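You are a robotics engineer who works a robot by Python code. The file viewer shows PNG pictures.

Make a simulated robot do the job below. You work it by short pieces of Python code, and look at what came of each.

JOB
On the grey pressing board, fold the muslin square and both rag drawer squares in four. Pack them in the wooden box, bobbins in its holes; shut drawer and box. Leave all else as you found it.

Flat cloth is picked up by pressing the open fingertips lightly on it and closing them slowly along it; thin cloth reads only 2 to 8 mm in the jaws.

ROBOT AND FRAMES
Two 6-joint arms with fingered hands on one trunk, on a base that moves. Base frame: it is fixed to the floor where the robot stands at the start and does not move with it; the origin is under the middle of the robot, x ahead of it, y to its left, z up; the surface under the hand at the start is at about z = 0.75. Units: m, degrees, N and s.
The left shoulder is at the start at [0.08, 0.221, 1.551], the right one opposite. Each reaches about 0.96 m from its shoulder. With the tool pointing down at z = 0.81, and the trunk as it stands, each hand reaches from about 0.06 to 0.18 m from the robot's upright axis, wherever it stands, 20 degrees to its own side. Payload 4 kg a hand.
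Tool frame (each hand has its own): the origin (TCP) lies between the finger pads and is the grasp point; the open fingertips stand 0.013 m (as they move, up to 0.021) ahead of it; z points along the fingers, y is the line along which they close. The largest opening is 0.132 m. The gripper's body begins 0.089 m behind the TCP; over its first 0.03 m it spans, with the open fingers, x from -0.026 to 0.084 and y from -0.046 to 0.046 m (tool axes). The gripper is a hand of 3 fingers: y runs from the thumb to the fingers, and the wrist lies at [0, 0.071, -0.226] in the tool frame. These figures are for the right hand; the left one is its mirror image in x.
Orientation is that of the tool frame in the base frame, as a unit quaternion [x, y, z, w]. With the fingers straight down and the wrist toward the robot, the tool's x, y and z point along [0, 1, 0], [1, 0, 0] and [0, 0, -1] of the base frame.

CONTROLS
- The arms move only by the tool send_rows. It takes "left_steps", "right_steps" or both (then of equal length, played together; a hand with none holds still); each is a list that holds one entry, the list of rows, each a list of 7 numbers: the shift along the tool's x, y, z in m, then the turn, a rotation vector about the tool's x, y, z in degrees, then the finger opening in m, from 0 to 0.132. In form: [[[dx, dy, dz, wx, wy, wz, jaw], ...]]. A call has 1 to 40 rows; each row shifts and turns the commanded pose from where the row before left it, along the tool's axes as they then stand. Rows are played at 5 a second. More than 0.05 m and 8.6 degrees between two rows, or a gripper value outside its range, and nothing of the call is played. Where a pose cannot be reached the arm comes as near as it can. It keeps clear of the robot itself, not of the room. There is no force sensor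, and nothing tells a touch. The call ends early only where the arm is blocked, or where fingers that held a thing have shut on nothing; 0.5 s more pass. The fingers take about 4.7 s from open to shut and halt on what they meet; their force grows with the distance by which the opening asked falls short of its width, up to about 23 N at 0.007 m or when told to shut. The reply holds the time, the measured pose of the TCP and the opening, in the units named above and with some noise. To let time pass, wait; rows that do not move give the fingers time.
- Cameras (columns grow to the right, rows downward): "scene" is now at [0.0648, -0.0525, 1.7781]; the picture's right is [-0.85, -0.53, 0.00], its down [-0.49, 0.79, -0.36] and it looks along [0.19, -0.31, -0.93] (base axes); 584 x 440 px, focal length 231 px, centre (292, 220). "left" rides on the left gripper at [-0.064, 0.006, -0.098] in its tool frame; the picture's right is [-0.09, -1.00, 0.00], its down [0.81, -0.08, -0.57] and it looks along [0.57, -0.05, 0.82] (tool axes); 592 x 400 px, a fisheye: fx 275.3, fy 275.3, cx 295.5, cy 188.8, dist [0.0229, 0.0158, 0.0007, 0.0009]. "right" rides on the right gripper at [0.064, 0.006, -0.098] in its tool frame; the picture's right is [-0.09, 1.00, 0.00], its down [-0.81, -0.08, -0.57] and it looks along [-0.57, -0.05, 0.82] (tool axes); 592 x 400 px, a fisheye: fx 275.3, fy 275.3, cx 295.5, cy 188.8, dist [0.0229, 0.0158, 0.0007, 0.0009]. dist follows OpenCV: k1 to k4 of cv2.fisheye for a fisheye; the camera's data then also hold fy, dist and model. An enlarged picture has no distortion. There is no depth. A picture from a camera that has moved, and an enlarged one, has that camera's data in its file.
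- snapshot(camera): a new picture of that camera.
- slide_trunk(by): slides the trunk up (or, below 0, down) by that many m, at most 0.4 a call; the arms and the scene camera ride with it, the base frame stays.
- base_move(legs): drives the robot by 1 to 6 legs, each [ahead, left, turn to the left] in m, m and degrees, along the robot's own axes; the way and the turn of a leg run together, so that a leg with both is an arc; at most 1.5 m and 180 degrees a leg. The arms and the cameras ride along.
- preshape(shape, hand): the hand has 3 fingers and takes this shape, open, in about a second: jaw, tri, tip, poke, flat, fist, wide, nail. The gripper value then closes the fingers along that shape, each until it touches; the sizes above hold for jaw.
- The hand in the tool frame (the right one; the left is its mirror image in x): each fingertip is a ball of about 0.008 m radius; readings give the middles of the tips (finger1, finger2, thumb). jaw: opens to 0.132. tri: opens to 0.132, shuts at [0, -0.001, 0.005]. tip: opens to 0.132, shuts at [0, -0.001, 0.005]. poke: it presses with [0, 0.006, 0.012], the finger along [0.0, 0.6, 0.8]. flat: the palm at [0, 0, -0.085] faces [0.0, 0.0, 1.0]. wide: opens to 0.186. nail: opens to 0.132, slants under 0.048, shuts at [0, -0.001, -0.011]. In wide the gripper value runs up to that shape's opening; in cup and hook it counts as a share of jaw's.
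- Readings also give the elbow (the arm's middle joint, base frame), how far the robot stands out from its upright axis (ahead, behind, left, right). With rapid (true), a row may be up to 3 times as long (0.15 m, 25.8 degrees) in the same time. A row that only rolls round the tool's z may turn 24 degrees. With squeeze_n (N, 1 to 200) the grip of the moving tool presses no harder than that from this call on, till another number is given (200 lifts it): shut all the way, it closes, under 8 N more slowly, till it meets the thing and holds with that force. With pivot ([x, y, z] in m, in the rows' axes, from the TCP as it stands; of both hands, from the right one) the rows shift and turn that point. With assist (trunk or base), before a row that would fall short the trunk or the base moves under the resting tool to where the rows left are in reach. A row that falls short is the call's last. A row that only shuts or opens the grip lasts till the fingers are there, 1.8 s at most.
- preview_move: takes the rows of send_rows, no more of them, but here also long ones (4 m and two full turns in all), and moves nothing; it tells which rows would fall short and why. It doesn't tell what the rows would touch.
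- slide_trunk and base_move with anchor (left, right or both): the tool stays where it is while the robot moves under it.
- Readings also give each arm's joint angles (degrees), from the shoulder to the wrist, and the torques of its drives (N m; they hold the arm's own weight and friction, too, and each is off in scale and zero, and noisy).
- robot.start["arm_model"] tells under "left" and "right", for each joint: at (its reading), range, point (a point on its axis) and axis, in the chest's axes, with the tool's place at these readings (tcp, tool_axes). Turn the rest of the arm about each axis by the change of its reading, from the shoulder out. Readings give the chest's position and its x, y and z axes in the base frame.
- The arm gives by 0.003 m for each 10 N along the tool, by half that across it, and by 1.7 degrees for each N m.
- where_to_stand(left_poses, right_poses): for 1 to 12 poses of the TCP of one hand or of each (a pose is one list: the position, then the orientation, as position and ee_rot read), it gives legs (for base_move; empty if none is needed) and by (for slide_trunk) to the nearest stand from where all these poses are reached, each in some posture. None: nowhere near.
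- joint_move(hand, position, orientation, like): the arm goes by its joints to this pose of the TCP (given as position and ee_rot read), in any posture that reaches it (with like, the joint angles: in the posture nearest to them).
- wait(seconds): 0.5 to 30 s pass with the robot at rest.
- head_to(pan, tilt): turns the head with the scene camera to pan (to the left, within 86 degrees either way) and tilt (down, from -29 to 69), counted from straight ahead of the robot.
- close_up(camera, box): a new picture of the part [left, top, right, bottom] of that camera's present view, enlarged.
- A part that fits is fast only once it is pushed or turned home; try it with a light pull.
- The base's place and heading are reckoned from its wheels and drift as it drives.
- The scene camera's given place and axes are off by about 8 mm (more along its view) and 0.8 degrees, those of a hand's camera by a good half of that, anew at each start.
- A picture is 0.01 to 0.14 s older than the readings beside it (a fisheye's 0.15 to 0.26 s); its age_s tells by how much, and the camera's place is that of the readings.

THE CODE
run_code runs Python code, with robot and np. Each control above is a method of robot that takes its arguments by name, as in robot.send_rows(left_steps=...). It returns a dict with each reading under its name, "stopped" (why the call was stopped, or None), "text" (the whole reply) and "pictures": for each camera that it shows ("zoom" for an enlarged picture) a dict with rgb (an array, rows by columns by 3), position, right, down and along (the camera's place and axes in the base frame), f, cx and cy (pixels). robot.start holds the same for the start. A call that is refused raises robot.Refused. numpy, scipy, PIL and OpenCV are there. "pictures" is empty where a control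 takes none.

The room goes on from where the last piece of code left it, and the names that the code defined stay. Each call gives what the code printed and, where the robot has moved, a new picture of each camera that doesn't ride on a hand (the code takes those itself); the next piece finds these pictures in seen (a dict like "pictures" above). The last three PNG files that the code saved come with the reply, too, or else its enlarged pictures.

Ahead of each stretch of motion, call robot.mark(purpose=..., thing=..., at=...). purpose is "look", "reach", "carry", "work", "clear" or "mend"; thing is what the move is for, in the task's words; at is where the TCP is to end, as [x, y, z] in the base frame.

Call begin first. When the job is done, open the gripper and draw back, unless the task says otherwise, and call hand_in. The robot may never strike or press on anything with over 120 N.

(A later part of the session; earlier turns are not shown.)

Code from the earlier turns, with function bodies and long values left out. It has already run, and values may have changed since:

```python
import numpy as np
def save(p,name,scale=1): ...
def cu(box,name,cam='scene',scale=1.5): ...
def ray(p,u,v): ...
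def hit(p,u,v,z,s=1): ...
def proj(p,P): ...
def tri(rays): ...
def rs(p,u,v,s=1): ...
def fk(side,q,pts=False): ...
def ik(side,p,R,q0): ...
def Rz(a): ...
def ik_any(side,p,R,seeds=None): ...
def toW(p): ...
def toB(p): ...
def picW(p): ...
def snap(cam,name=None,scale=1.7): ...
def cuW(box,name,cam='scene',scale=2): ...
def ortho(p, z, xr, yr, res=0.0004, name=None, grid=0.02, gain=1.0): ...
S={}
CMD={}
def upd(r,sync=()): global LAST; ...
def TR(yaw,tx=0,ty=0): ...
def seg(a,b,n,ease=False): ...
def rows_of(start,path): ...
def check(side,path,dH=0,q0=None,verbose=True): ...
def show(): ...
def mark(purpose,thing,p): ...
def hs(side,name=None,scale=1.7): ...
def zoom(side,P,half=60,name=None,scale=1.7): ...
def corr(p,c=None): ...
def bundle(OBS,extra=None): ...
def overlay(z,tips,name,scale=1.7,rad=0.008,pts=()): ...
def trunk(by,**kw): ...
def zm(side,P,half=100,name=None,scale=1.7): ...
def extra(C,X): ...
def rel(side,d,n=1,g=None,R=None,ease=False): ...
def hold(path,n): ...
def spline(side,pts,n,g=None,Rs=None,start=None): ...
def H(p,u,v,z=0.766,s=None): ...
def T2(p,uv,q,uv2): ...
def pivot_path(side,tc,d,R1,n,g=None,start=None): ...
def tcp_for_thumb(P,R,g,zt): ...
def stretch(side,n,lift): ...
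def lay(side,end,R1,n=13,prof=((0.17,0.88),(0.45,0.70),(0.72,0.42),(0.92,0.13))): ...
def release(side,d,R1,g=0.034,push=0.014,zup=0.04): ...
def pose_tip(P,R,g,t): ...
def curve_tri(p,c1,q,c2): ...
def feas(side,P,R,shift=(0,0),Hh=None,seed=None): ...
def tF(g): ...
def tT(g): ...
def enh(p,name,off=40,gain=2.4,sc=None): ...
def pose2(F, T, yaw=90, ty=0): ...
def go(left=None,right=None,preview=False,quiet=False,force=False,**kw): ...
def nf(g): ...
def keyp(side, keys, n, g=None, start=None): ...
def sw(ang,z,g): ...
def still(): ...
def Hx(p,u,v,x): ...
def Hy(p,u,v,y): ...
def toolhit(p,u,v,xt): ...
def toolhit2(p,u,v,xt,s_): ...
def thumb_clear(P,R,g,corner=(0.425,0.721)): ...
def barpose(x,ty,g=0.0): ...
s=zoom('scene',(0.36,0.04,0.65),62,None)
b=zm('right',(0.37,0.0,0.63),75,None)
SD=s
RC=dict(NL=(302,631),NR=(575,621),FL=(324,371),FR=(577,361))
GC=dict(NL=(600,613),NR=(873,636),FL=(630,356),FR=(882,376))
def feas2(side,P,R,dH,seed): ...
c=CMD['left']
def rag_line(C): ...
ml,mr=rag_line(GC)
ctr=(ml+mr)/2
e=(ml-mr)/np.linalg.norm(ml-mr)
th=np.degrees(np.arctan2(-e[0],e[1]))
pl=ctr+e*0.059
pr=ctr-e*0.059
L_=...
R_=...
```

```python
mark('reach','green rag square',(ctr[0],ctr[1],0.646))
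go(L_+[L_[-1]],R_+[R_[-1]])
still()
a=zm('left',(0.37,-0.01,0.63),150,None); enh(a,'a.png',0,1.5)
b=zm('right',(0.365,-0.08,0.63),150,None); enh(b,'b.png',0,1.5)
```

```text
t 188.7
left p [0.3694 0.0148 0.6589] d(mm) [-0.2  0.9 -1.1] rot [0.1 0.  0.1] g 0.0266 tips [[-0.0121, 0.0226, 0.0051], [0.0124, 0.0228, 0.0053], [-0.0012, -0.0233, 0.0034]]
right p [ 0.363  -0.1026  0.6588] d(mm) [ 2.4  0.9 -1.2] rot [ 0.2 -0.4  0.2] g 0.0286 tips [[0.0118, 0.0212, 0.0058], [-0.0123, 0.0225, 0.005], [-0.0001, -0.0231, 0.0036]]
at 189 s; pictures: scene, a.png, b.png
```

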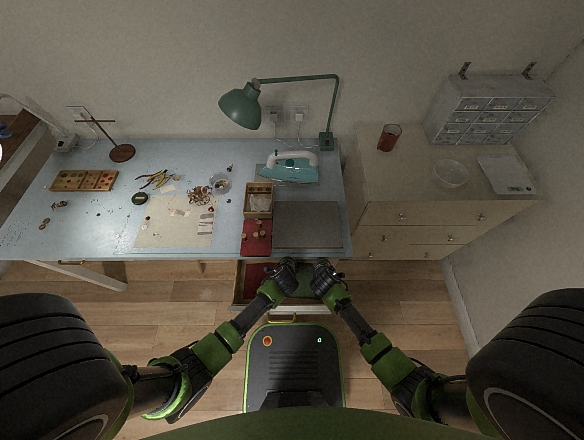

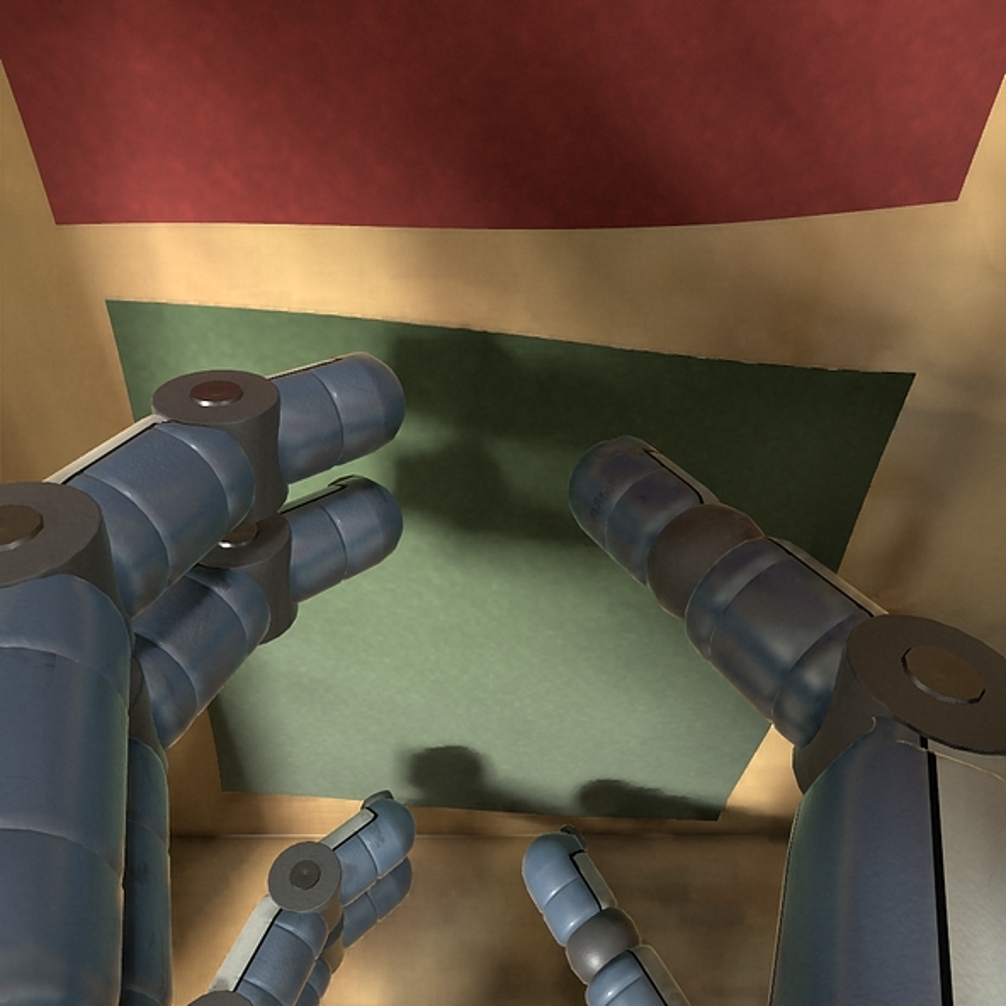

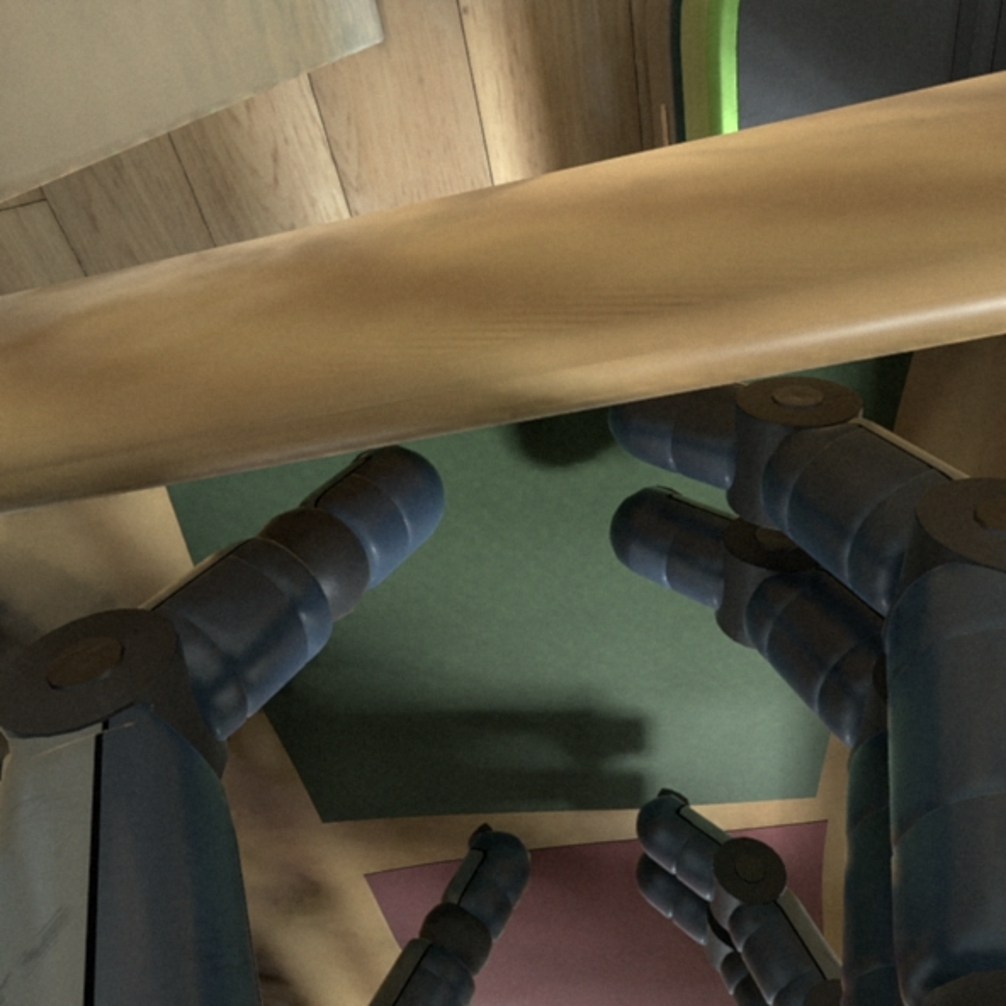

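```python
print('NL',T2(a,(106,300),b,(816,797)),'FL',T2(a,(915,373),b,(323,822)),'rFR',T2(a,(958,200),b,(367,874)))
for z in(0.628,0.629,0.630):
    q={k:H(a,*v,z)[:2] for k,v in dict(NL=(106,300),FL=(915,373),NR=(221,791),FR=(719,821)).items()}
    print(z,{k:v.round(4).tolist() for k,v in q.items()},'ml',(q['NL']+q['FL'])/2,'mr',(q['NR']+q['FR'])/2)
```

```text
NL (array([0.3028, 0.0367, 0.6281]), 0.2) FL (array([0.4493, 0.0206, 0.6275]), 0.1) rFR (array([0.4458, 0.0517, 0.6278]), 0.5)
0.628 {'NL': [0.3024, 0.0366], 'FL': [0.4491, 0.0209], 'NR': [0.2878, -0.1115], 'FR': [0.4367, -0.1292]} ml [0.3758 0.0287] mr [ 0.3623 -0.1203]
0.629 {'NL': [0.303, 0.037], 'FL': [0.4485, 0.0213], 'NR': [0.2885, -0.11], 'FR': [0.4362, -0.1275]} ml [0.3757 0.0292] mr [ 0.3624 -0.1187]
0.63 {'NL': [0.3035, 0.0374], 'FL': [0.4479, 0.0218], 'NR': [0.2892, -0.1084], 'FR': [0.4357, -0.1258]} ml [0.3757 0.0296] mr [ 0.3625 -0.1171]
at 189 s; pictures: none, as the robot has not moved
```

```python
def pinch_path(side,P,g0=0.028,n=3,dz=0.0015):
    c=CMD[side]; P=np.array(P,float); out=seg(c,(P,c[1],g0),n,True)
    gs=np.linspace(g0,0,8)[1:]
    for i,g in enumerate(gs): out.append((P-[0,0,dz*(i+1)/len(gs)],c[1],float(g)))
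    return out+[out[-1]]
L_=pinch_path('left',(0.3747,0.0126,0.6450)); R_=pinch_path('right',(0.3613,-0.1049,0.6452))
go(L_,R_)
still()
a=zm('left',(0.37,-0.01,0.63),150,None); enh(a,'a.png',0,1.5)
b=zm('right',(0.365,-0.08,0.63),150,None); enh(b,'b.png',0,1.5)
```

```text
STOPPED stopped in row 11 (left hand): the held thing left the tool; the commanded pose is now the measured one
t: 193.9
left_position: [0.3471, -0.3699, 0.6443]
left_ee_rot: [-0.608, 0.794, -0.009, -0.009]
left_grip_width: 0.0
left_shape: jaw
left_fingertips: [[-0.0117, 0.0006, 0.0033], [0.0118, 0.0002, 0.005], [-0.0002, 0.0, 0.0017]]
left_joint angles: [-40.9, -9.5, 0.0, 82.7, -31.7, -42.4, -126.7]
left_joint torques: [0.33, 5.4, -0.14, 3.84, -0.32, 0.29, -0.07]
left_elbow: [0.076, -0.103, 1.005]
right_position: [0.317, -0.4833, 0.6441]
right_ee_rot: [-0.602, 0.799, 0.008, 0.013]
right_grip_width: 0.0
right_shape: jaw
right_fingertips: [[0.0123, 0.0011, 0.0033], [-0.0121, 0.0018, 0.0058], [-0.0006, -0.0008, 0.0016]]
right_joint angles: [-30.5, -16.9, 0.0, 89.0, -33.6, -42.6, -122.9]
right_joint torques: [0.72, 2.78, 0.06, 6.62, -0.31, 0.29, -0.06]
right_elbow: [-0.047, -0.584, 1.011]
left joints allow a turn about the tool's z of: [20.0, -40.0]
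right joints allow a turn about the tool's z of: [40.0, -20.0]
trunk travel left (down, up): [-0.633, 0.207]
robot x, y, heading: [-0.0255, -0.3229, -9.2]
stands out: [0.42, 0.29, 0.32, 0.33]
chest position: [-0.022, -0.327, 1.3807]
chest axes: [[0.9872, -0.1595, -0.0008], [0.1595, 0.9872, 0.0001], [0.0007, -0.0003, 1.0]]
head pan, tilt: [0.0, 62.1]
stopped in row 11 (left hand): the held thing left the tool; the commanded pose is now the measured one
t 193.9
left p [0.3753 0.0127 0.6443] d(mm) [0.6 0.1 0.8] rot [ 0.  -0.   0.1] g 0.0 tips [[-0.0117, 0.0006, 0.0033], [0.0118, 0.0002, 0.005], [-0.0002, 0.0, 0.0017]]
right p [ 0.3637 -0.1041  0.6441] d(mm) [2.4 0.8 0.4] rot [ 0.2 -0.4  0.2] g 0.0 tips [[0.0123, 0.0011, 0.0033], [-0.0121, 0.0018, 0.0058], [-0.0006, -0.0008, 0.0016]]
at 197 s; pictures: scene, a.png, b.png
```

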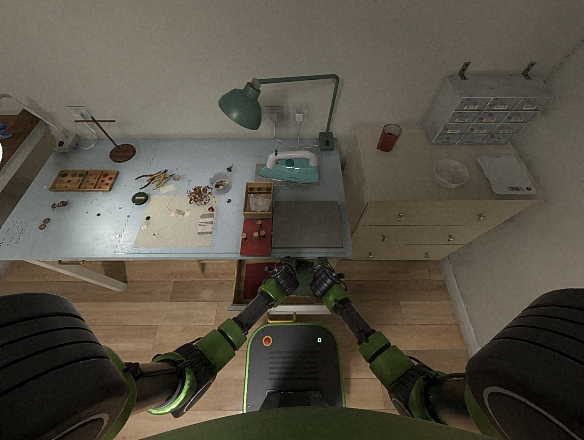

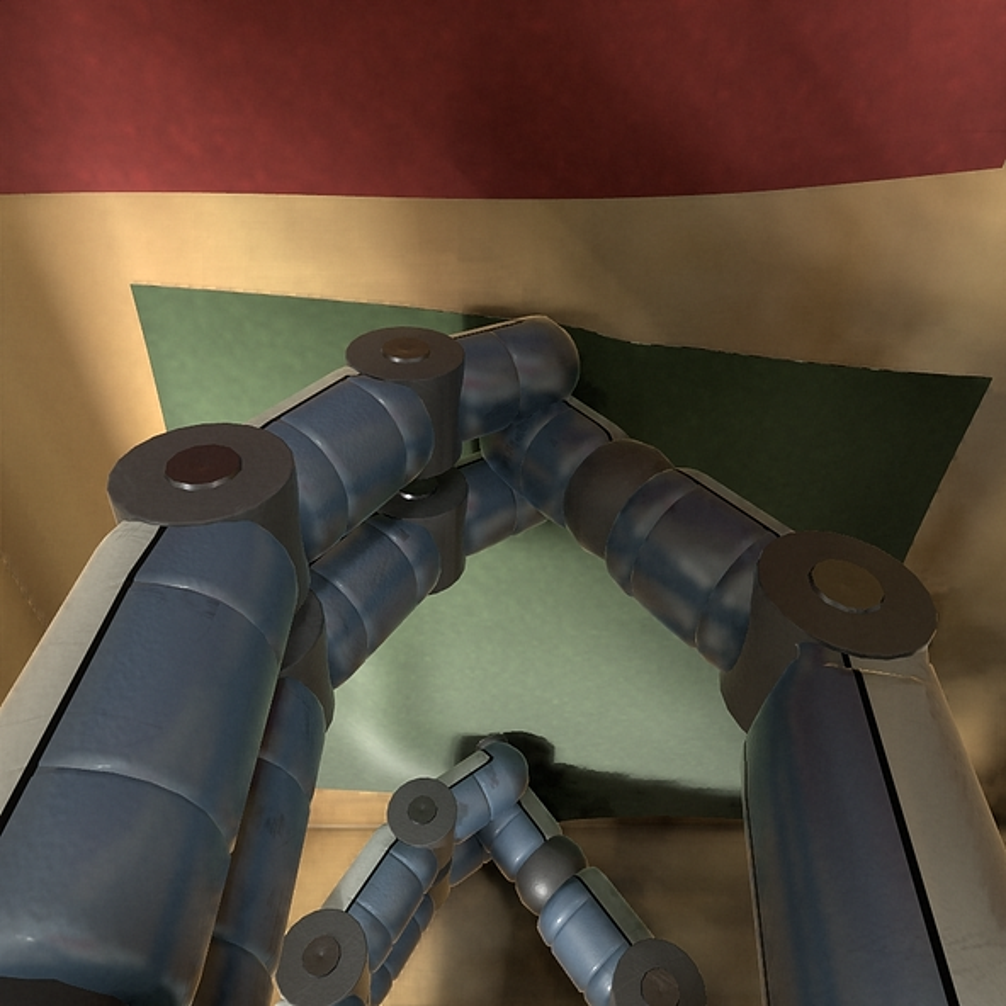

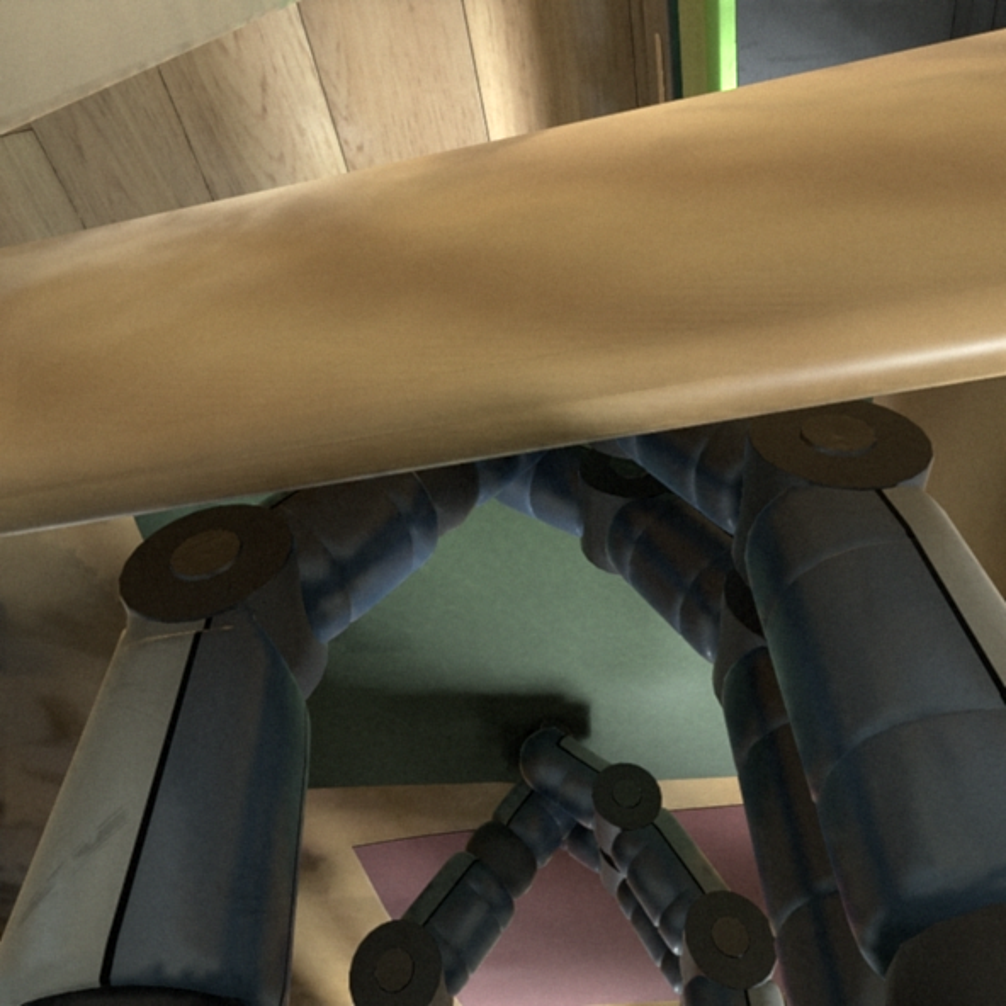

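```python
for s_ in('left','right'): CMD[s_]=[S[s_]['p'].copy(),S[s_]['R'].copy(),0.0]
print('NL',H(a,131,284,0.628),'FL',H(a,992,378,0.628),'rFR',H(a,1002,168,0.628))
print(H(b,135,517,0.628))
for s_ in('left','right'): print(s_,[np.round(S[s_]['p']+S[s_]['R']@t,4).tolist() for t in S[s_]['tips']])
a3=zm('left',(0.365,-0.10,0.635),45,None); enh(a3,'a.png',0,1.5)
b3=zm('right',(0.375,0.013,0.635),45,None); enh(b3,'b.png',0,1.8)
```

```text
NL [0.3102 0.0342 0.628 ] FL [0.4562 0.0148 0.628 ] rFR [0.4452 0.0507 0.628 ]
[ 0.4469 -0.0874  0.628 ]
left [[0.3759, 0.0243, 0.6407], [0.3739, 0.0008, 0.6396], [0.3753, 0.0128, 0.6426]]
right [[0.3612, -0.1161, 0.6404], [0.3634, -0.0917, 0.6387], [0.3646, -0.1035, 0.6425]]
at 201 s; pictures: a.png, b.png
```

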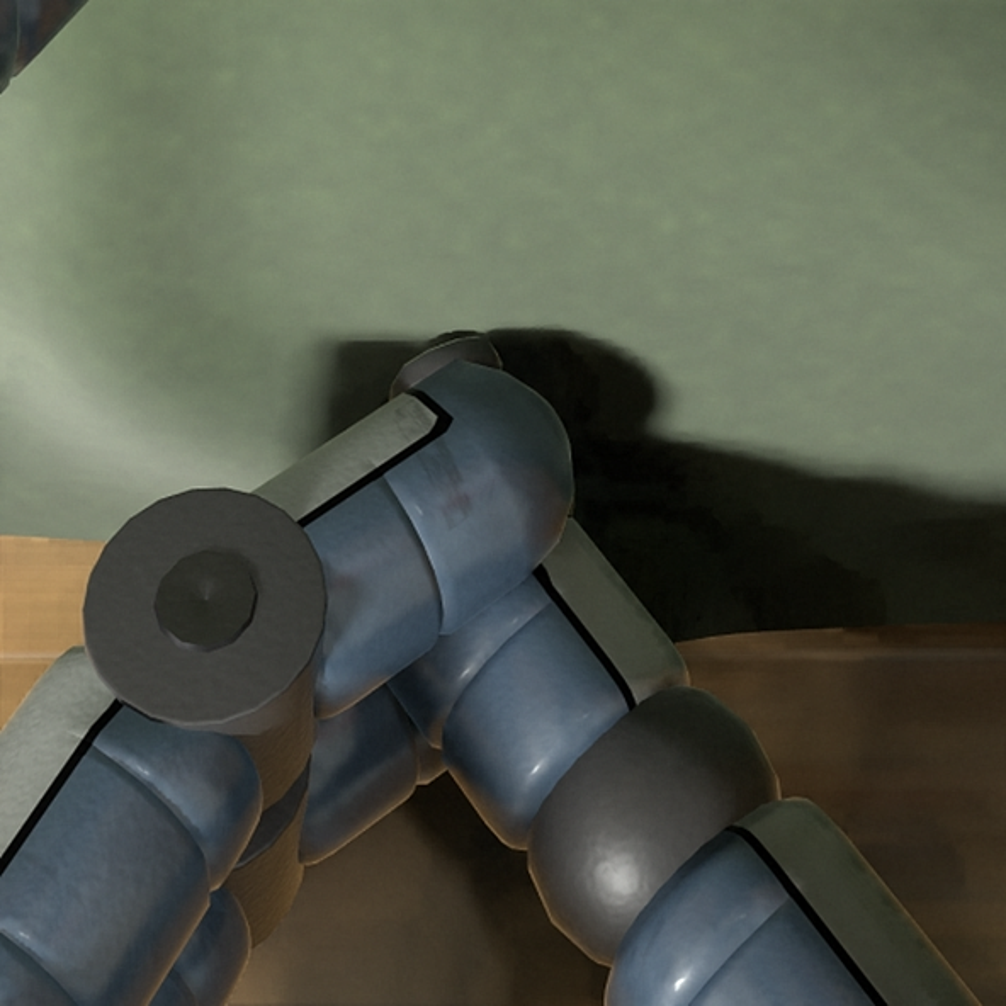

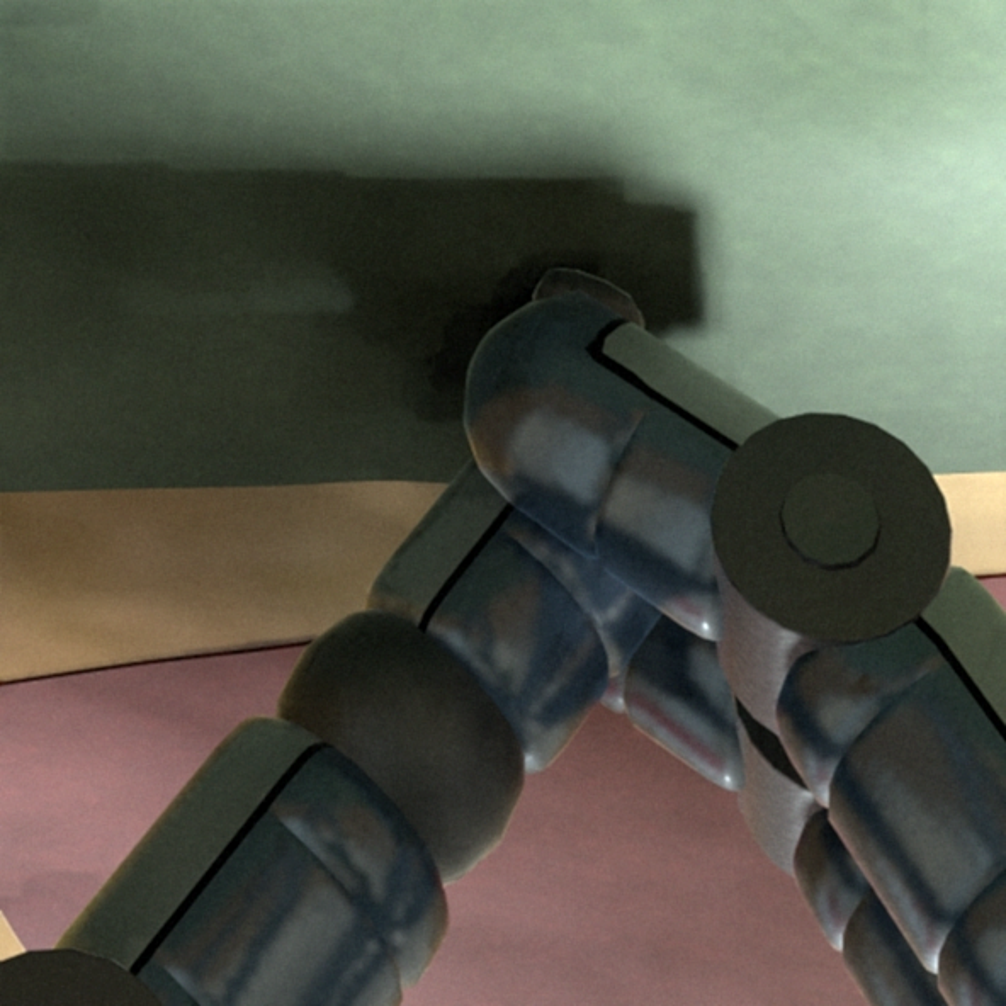

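```python
def reopen(side,yaw,tx):
    c=CMD[side]; R=TR(yaw,tx,-2); P=c[0].copy(); out=[]
    for i,g in enumerate([0.012,0.016,0.020,0.024,0.028]): out.append((np.array([P[0]-0.0002*i,P[1],0.6428]),R,g))
    out+=[(np.array([P[0]-0.002,P[1],0.647]),TR(yaw,tx,0),0.028),(np.array([P[0]-0.008,P[1],0.651]),TR(yaw,tx*0.5,1.5),0.028)]
    return out+[out[-1]]
L_=reopen('left',-186,-1.0); R_=reopen('right',173,1.0)
mark('mend','green rag square',(0.36,-0.045,0.651))
go(L_,R_)
still()
a=zm('left',(0.365,-0.01,0.63),165,None); enh(a,'a.png',0,1.5)
b=zm('right',(0.36,-0.08,0.63),150,None); enh(b,'b.png',0,1.5)
```

```text
t 206.5
left p [0.3668 0.0129 0.6507] d(mm) [-0.5  0.2 -0.3] rot [-0.  -0.2 -0. ] g 0.0277 tips [[-0.0118, 0.0235, 0.0041], [0.012, 0.0233, 0.0045], [0.0001, -0.0228, 0.0044]]
right p [ 0.3554 -0.1049  0.6504] d(mm) [-0.3 -0.8 -0.6] rot [-0.  -0.2  0.3] g 0.0283 tips [[0.0112, 0.0221, 0.0048], [-0.0124, 0.0218, 0.005], [-0.0001, -0.023, 0.0041]]
at 206 s; pictures: scene, a.png, b.png
```

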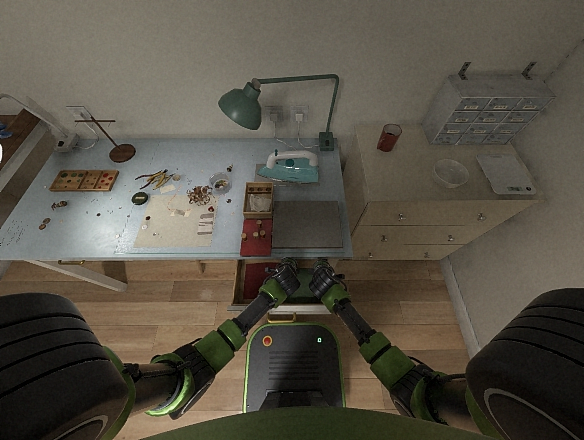

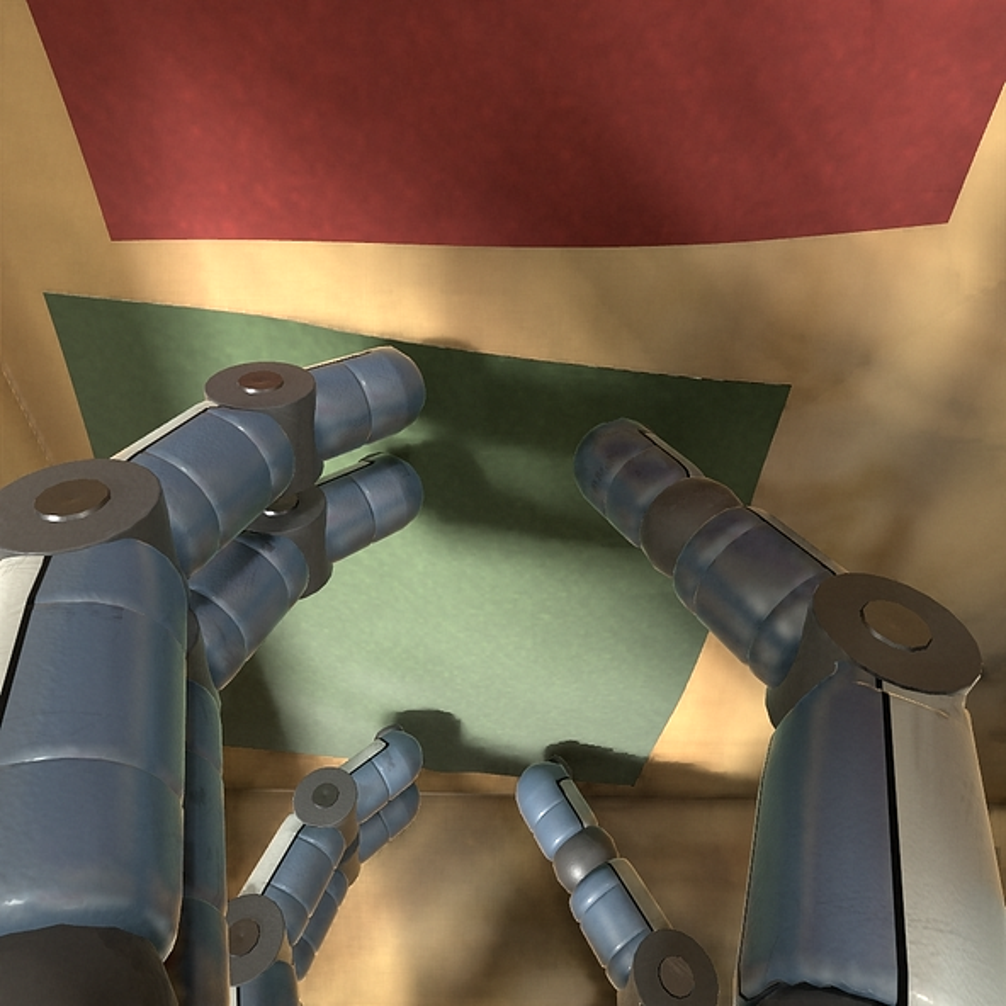

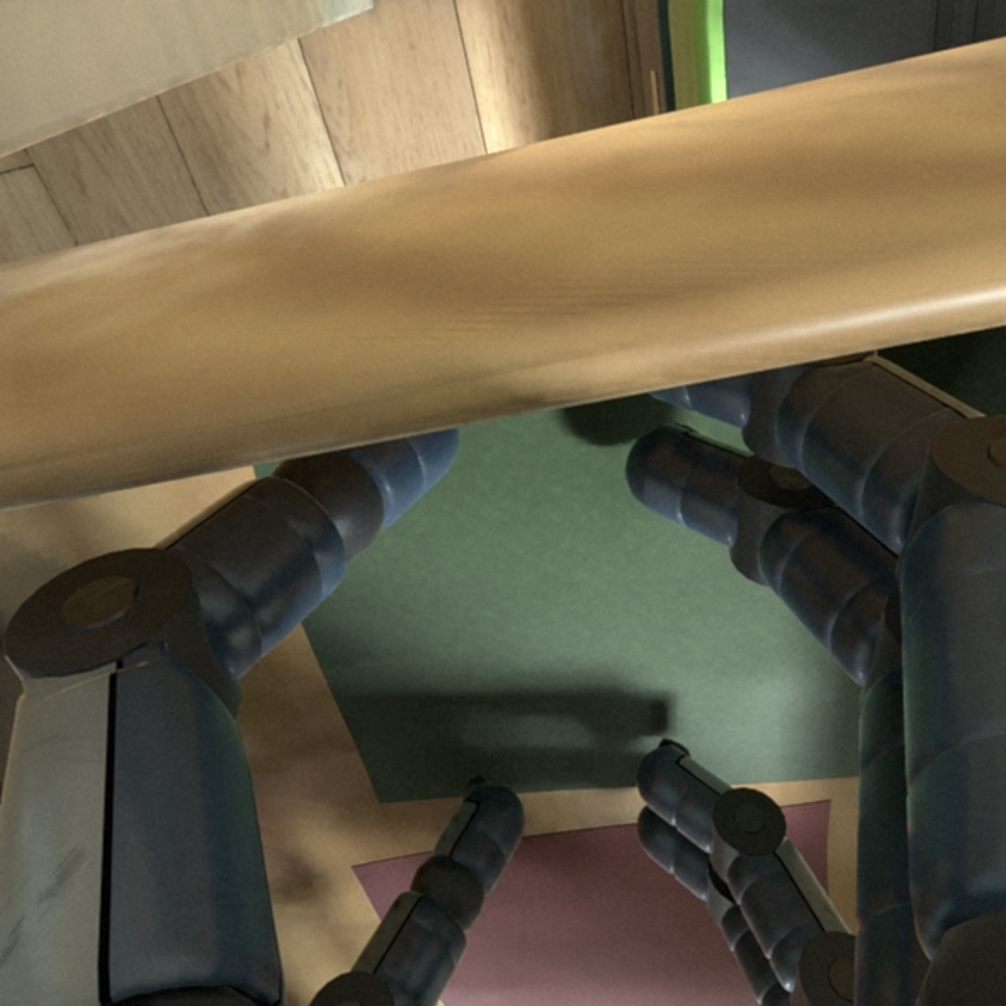

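```python
NL=H(a,44,292,0.628); FL=H(a,793,385,0.628); FR=H(a,636,786,0.628); print(NL,FL,FR,T2(a,(793,385),b,(380,802)))
ex=(FL-NL)/np.linalg.norm(FL-NL); ml=(NL+FL)/2; mr=FR-ex*0.0745; print(ml,mr,np.linalg.norm(FL-NL))
e=(ml-mr)/np.linalg.norm(ml-mr); ctr=(ml+mr)/2; print(ctr+e*0.059,ctr-e*0.059,np.degrees(np.arctan2(-e[0],e[1])))
```

```text
[0.2784 0.0393 0.628 ] [0.4258 0.0194 0.628 ] [ 0.4087 -0.1327  0.628 ] (array([0.426 , 0.0194, 0.6283]), 0.3)
[0.3521 0.0294 0.628 ] [ 0.3349 -0.1227  0.628 ] 0.1487513914120276
[0.3501 0.012  0.628 ] [ 0.3369 -0.1053  0.628 ] -6.457979247766405
at 206 s; pictures: none, as the robot has not moved
```

```python
def pinch_path(side,P,g0=0.028,dz=0.0015,n=3,via=True):
    c=CMD[side]; P=np.array(P,float)
    top=(np.r_[P[:2],c[0][2]],c[1],g0)
    out=(seg(c,top,2) if via else [])+seg(top if via else c,(P,c[1],g0),n,True)
    gs=np.linspace(g0,0,8)[1:]
    for i,g in enumerate(gs): out.append((P-[0,0,dz*(i+1)/len(gs)],c[1],float(g)))
    return out
L_=pinch_path('left',(0.3505,0.0118,0.6422)); R_=pinch_path('right',(0.3372,-0.1043,0.6424))
mark('reach','green rag square',(0.344,-0.046,0.642))
go(L_,R_)
still()
a=zm('left',(0.35,-0.01,0.63),165,None); enh(a,'a.png',0,1.5)
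b=zm('right',(0.345,-0.06,0.63),130,None); enh(b,'b.png',0,1.5)
```

```text
t 210.7
left p [0.3502 0.0116 0.6425] d(mm) [-0.3 -0.2  1.8] rot [-0.  -0.2 -0. ] g 0.0039 tips [[-0.0122, 0.0049, 0.0034], [0.0115, 0.0057, 0.0019], [0.0004, -0.001, -0.0006]]
right p [ 0.3372 -0.105   0.6419] d(mm) [ 0.  -0.7  1. ] rot [ 0.  -0.1  0.2] g 0.0076 tips [[0.0122, 0.0046, 0.0016], [-0.0119, 0.0059, 0.003], [0.0007, -0.0046, -0.0001]]
at 211 s; pictures: scene, a.png, b.png
```

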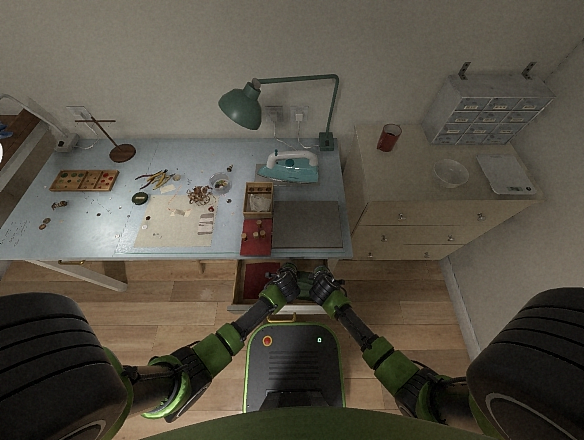

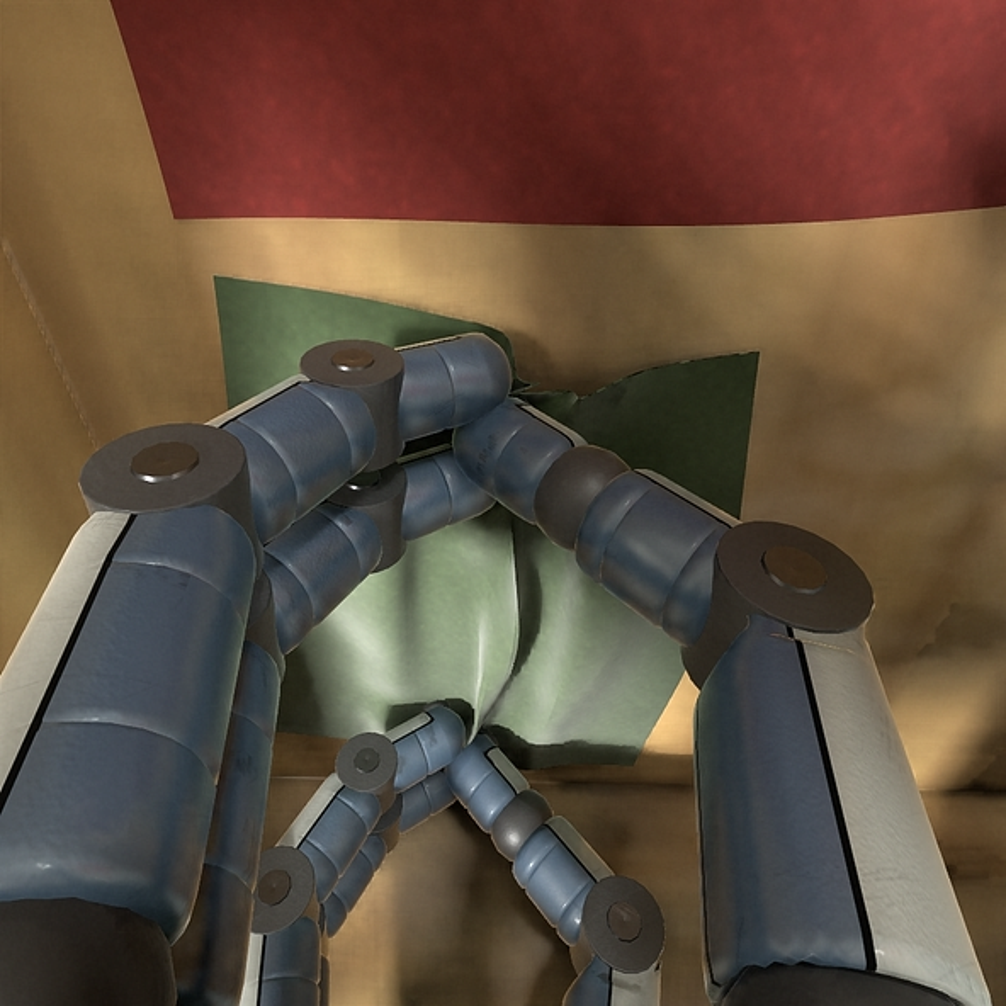

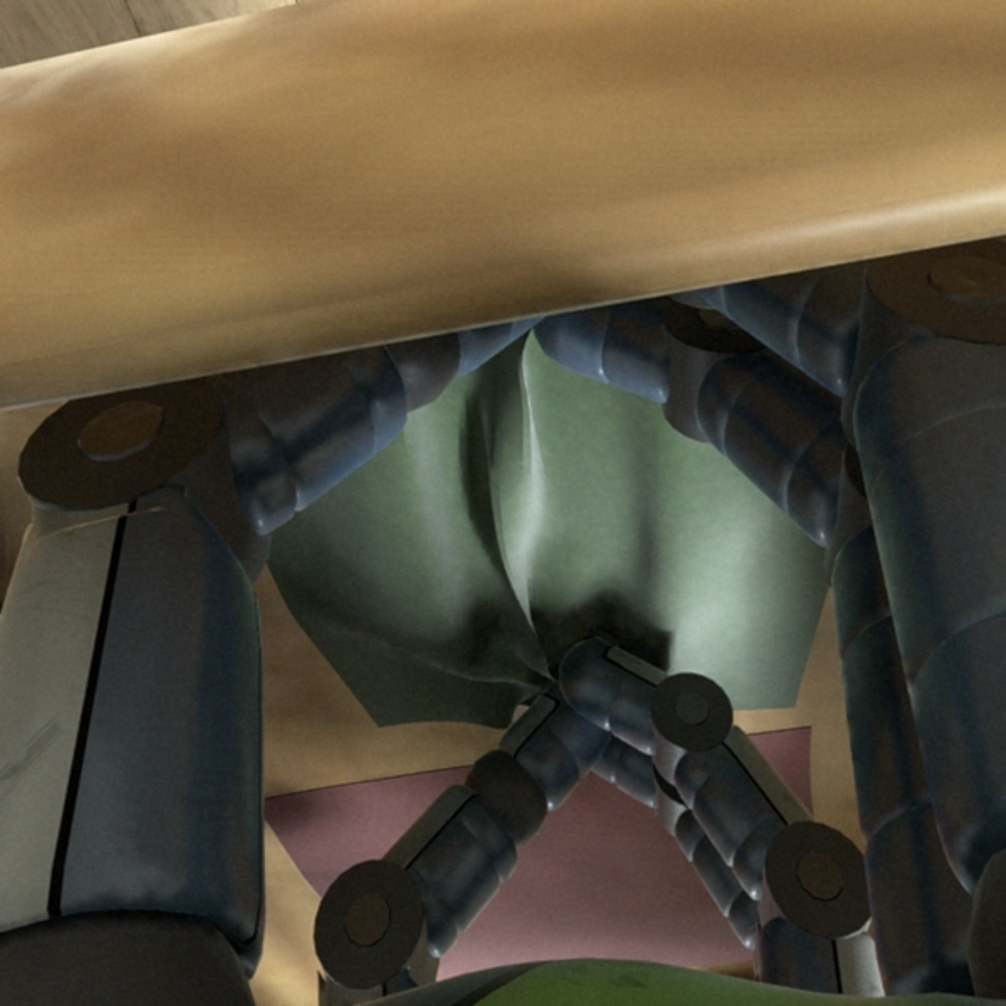

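```python
mark('carry','green rag square',(0.55,-0.14,0.785))
go(rel('left',(0,0,0.032),4),rel('right',(0,0,0.032),4))
still()
a=zm('left',(0.35,-0.01,0.65),165,None); enh(a,'a.png',0,1.5)
b=zm('right',(0.345,-0.06,0.65),150,None); enh(b,'b.png',0,1.5)
```

```text
t 212.0
left p [0.3497 0.0117 0.6726] d(mm) [-0.8 -0.1 -0.1] rot [-0.  -0.2 -0. ] g 0.0034 tips [[-0.0122, 0.0049, 0.0034], [0.0119, 0.0043, 0.0014], [0.0004, -0.001, -0.0006]]
right p [ 0.3371 -0.1054  0.6725] d(mm) [-0.1 -1.1 -0.4] rot [-0.  -0.2  0.3] g 0.007 tips [[0.0116, 0.0043, 0.001], [-0.0119, 0.0059, 0.003], [0.0007, -0.0046, -0.0001]]
at 214 s; pictures: scene, a.png, b.png
```

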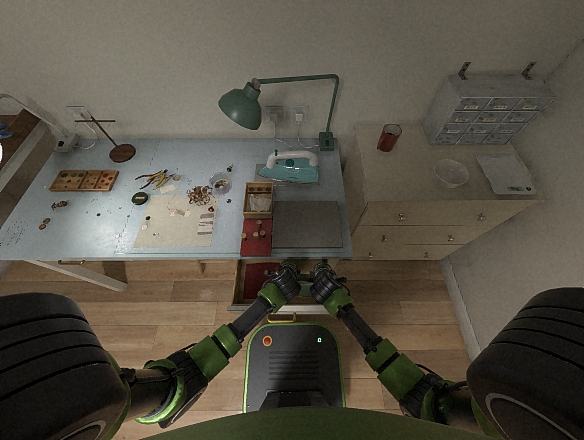

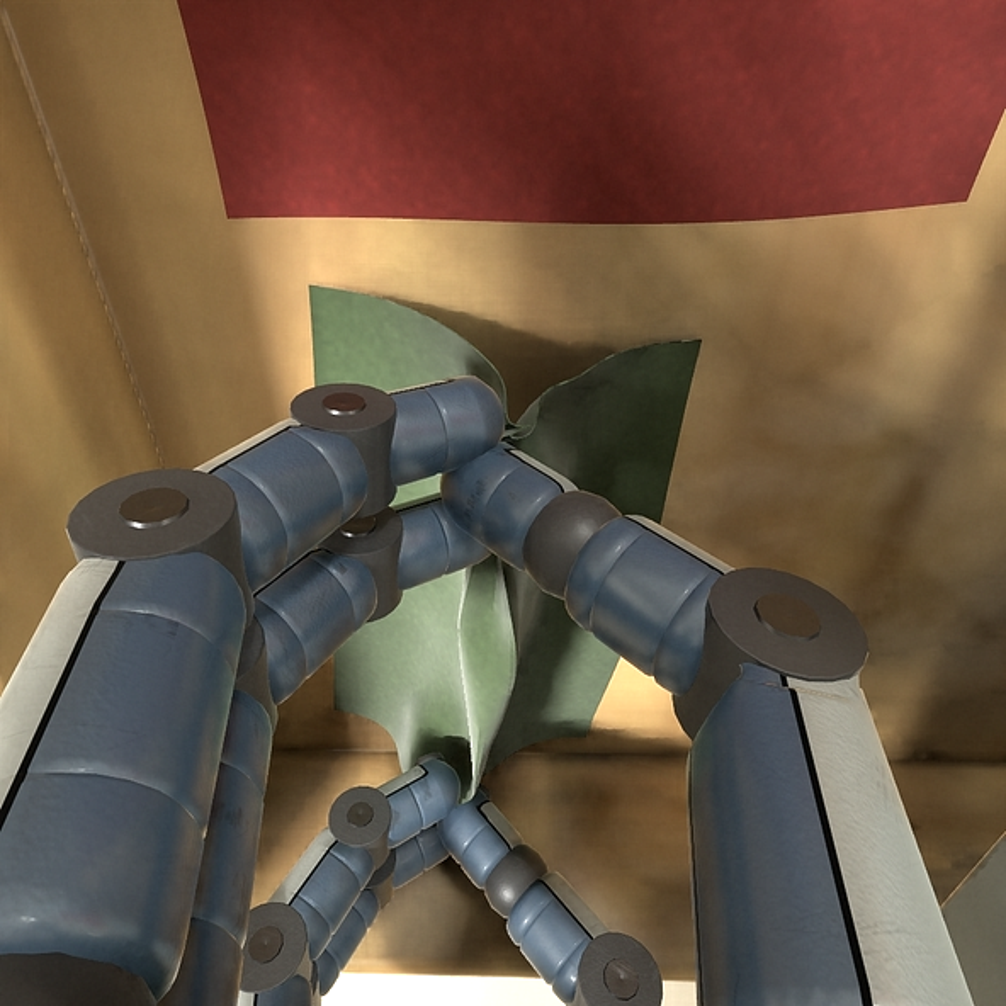

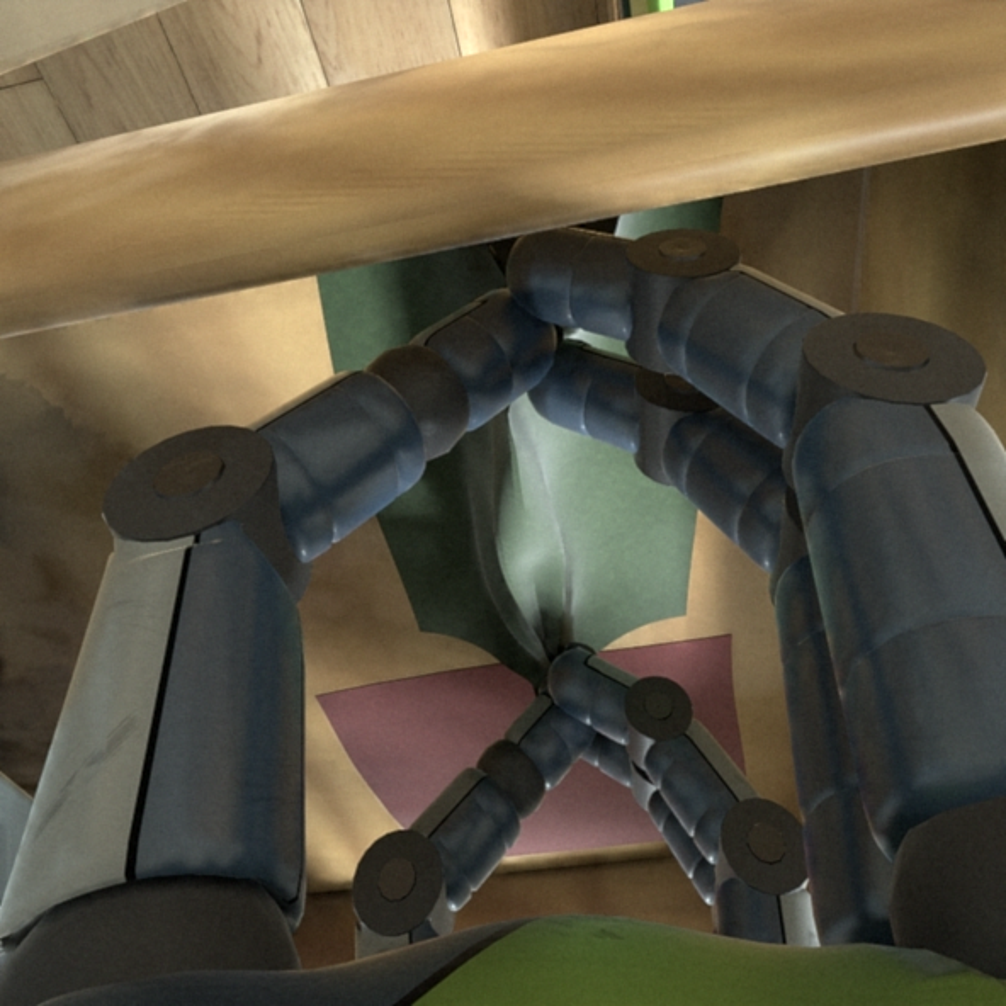

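```python
def pair(keys,n,sep=0.1168,offs=((0,0,0),(0,0,0))):
    # keys: (centre xyz, line angle, yaw, ty); first key = present
    KL=[];KR=[]
    for i,(c,th,yaw,ty) in enumerate(keys):
        e=np.array([-np.sin(np.radians(th)),np.cos(np.radians(th)),0])*sep/2
        KL.append((None if i==0 else np.array(c)+e,yaw-360+1,-0.5,ty)); KR.append((None if i==0 else np.array(c)-e,yaw,0.5,ty))
    return keyp('left',KL,n),keyp('right',KR,n)
print(np.linalg.norm(CMD['left'][0]-CMD['right'][0]))
L_,R_=pair([(None,-6.5,173,1.5),((0.345,-0.050,0.73),-6.5,173,0),((0.355,-0.075,0.79),-5.5,172.5,0),((0.385,-0.125,0.826),-4,172,0),((0.412,-0.139,0.830),-3,171.5,0)],14)
_=check('left',L_);_=check('right',R_)
go(L_+[L_[-1]],R_+[R_[-1]])
still()
a=zm('left',(0.412,-0.12,0.79),140,None); enh(a,'a.png',0,1.8)
b=zm('right',(0.412,-0.16,0.79),140,None); enh(b,'b.png',0,1.8)
```

```text
0.11685948827544985
left ik err 0.0000 min [ -49.  -14.    0.   94.  -29.  -74. -139.] max [ -44.    2.    0.  110.  -25.  -52. -129.] end [ -48.    2.    0.  103.  -25.  -73. -139.]
right ik err 0.0000 min [ -34.  -25.    0.  100.  -31.  -65. -162.] max [  -8.  -18.    0.  124.  -11.  -52. -125.] end [  -8.  -18.    0.  122.  -11.  -65. -162.]
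t 217.5
left p [ 0.4144 -0.0808  0.8301] d(mm) [-0.6 -0.1  0.1] rot [ 0.1 -0.2 -0.1] g 0.0034 tips [[-0.0122, 0.0049, 0.0034], [0.0119, 0.0043, 0.0014], [0.0004, -0.001, -0.0006]]
right p [ 0.4085 -0.1985  0.8299] d(mm) [-0.4 -1.2 -0.1] rot [-0.1 -0.1  0.1] g 0.0067 tips [[0.0128, 0.0047, 0.0016], [-0.0119, 0.0059, 0.003], [0.0007, -0.0046, -0.0001]]
at 218 s; pictures: scene, a.png, b.png
```

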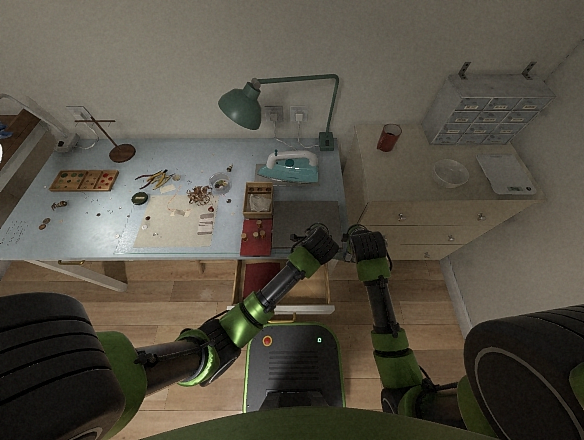

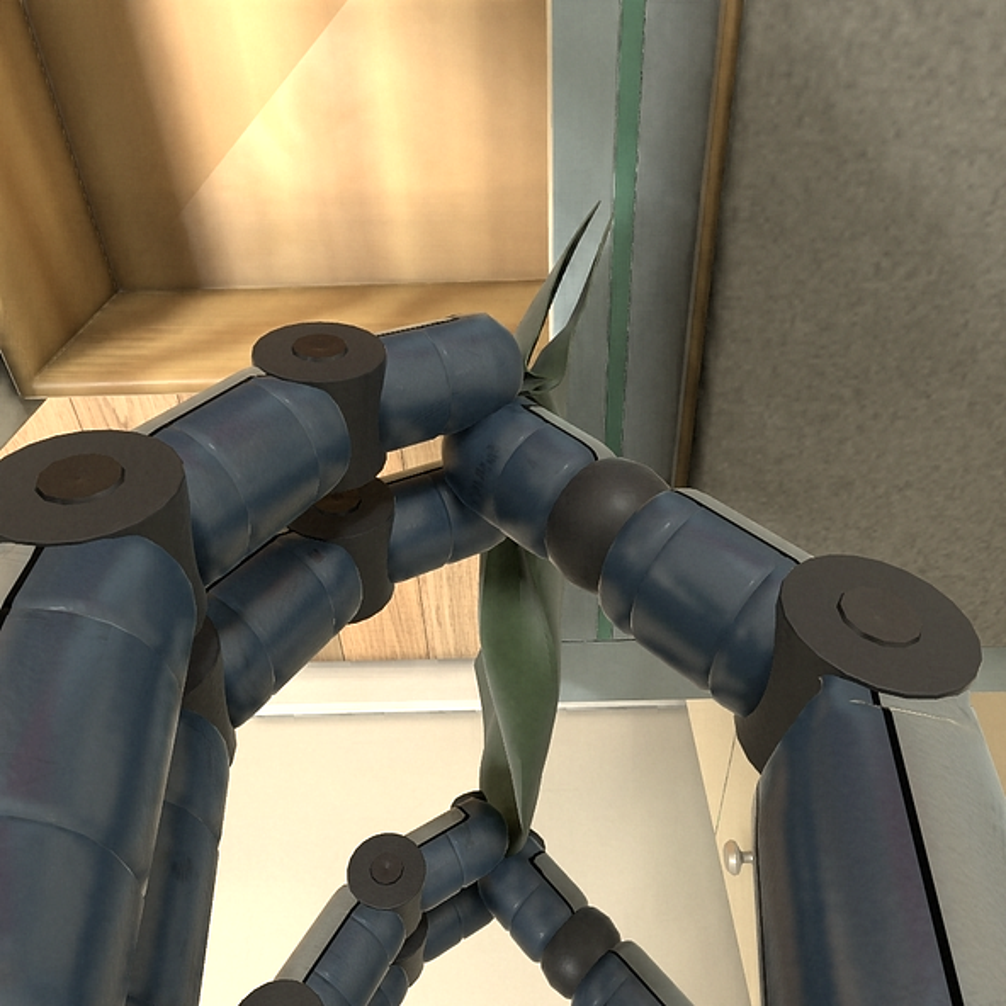

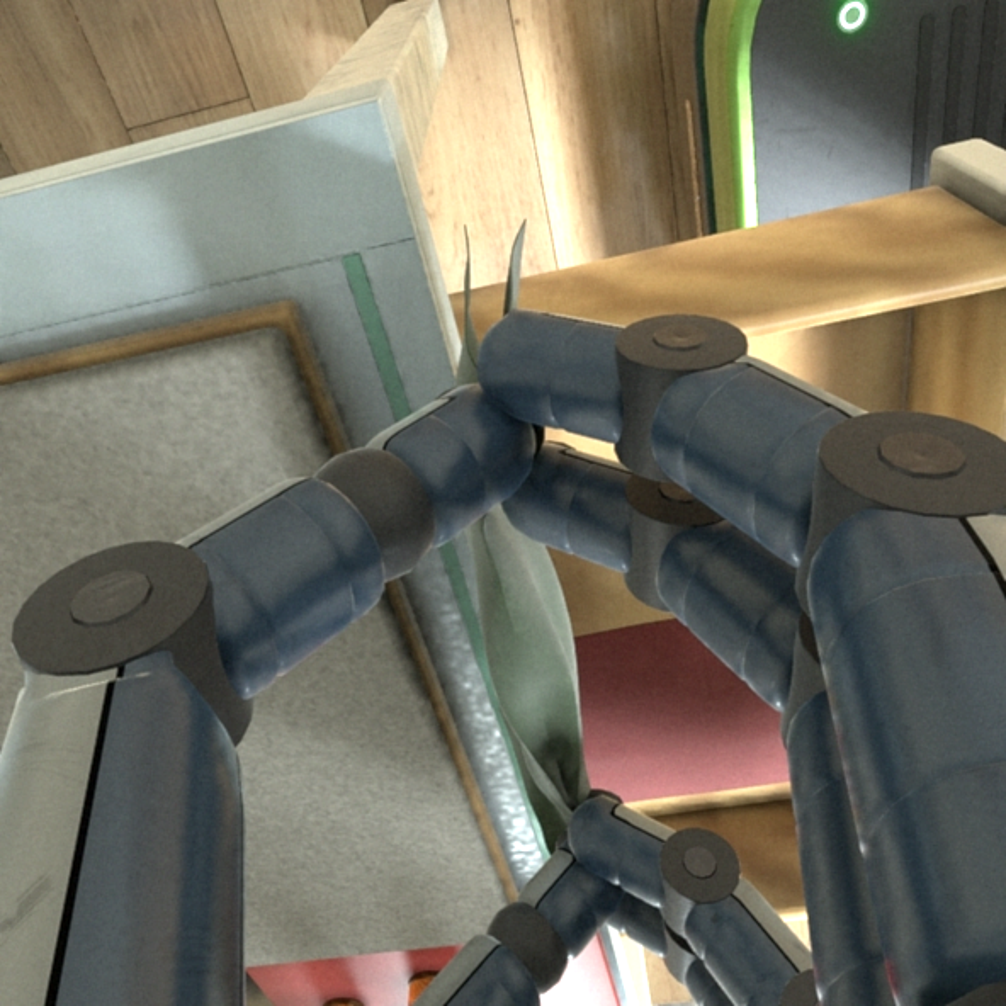

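```python
for z in(0.758,0.765,0.772):
    print(z,'R',H(b,465,226,z),H(b,525,220,z),'L',H(a,599,201,z),H(a,611,218,z))
```

```text
0.758 R [ 0.4135 -0.2095  0.758 ] [ 0.401  -0.2078  0.758 ] L [ 0.4353 -0.0674  0.758 ] [ 0.4378 -0.0711  0.758 ]
0.765 R [ 0.4129 -0.2117  0.765 ] [ 0.4008 -0.21    0.765 ] L [ 0.4346 -0.0652  0.765 ] [ 0.4371 -0.0687  0.765 ]
0.772 R [ 0.4122 -0.2139  0.772 ] [ 0.4006 -0.2122  0.772 ] L [ 0.4339 -0.0629  0.772 ] [ 0.4363 -0.0663  0.772 ]
at 218 s; pictures: none, as the robot has not moved
```

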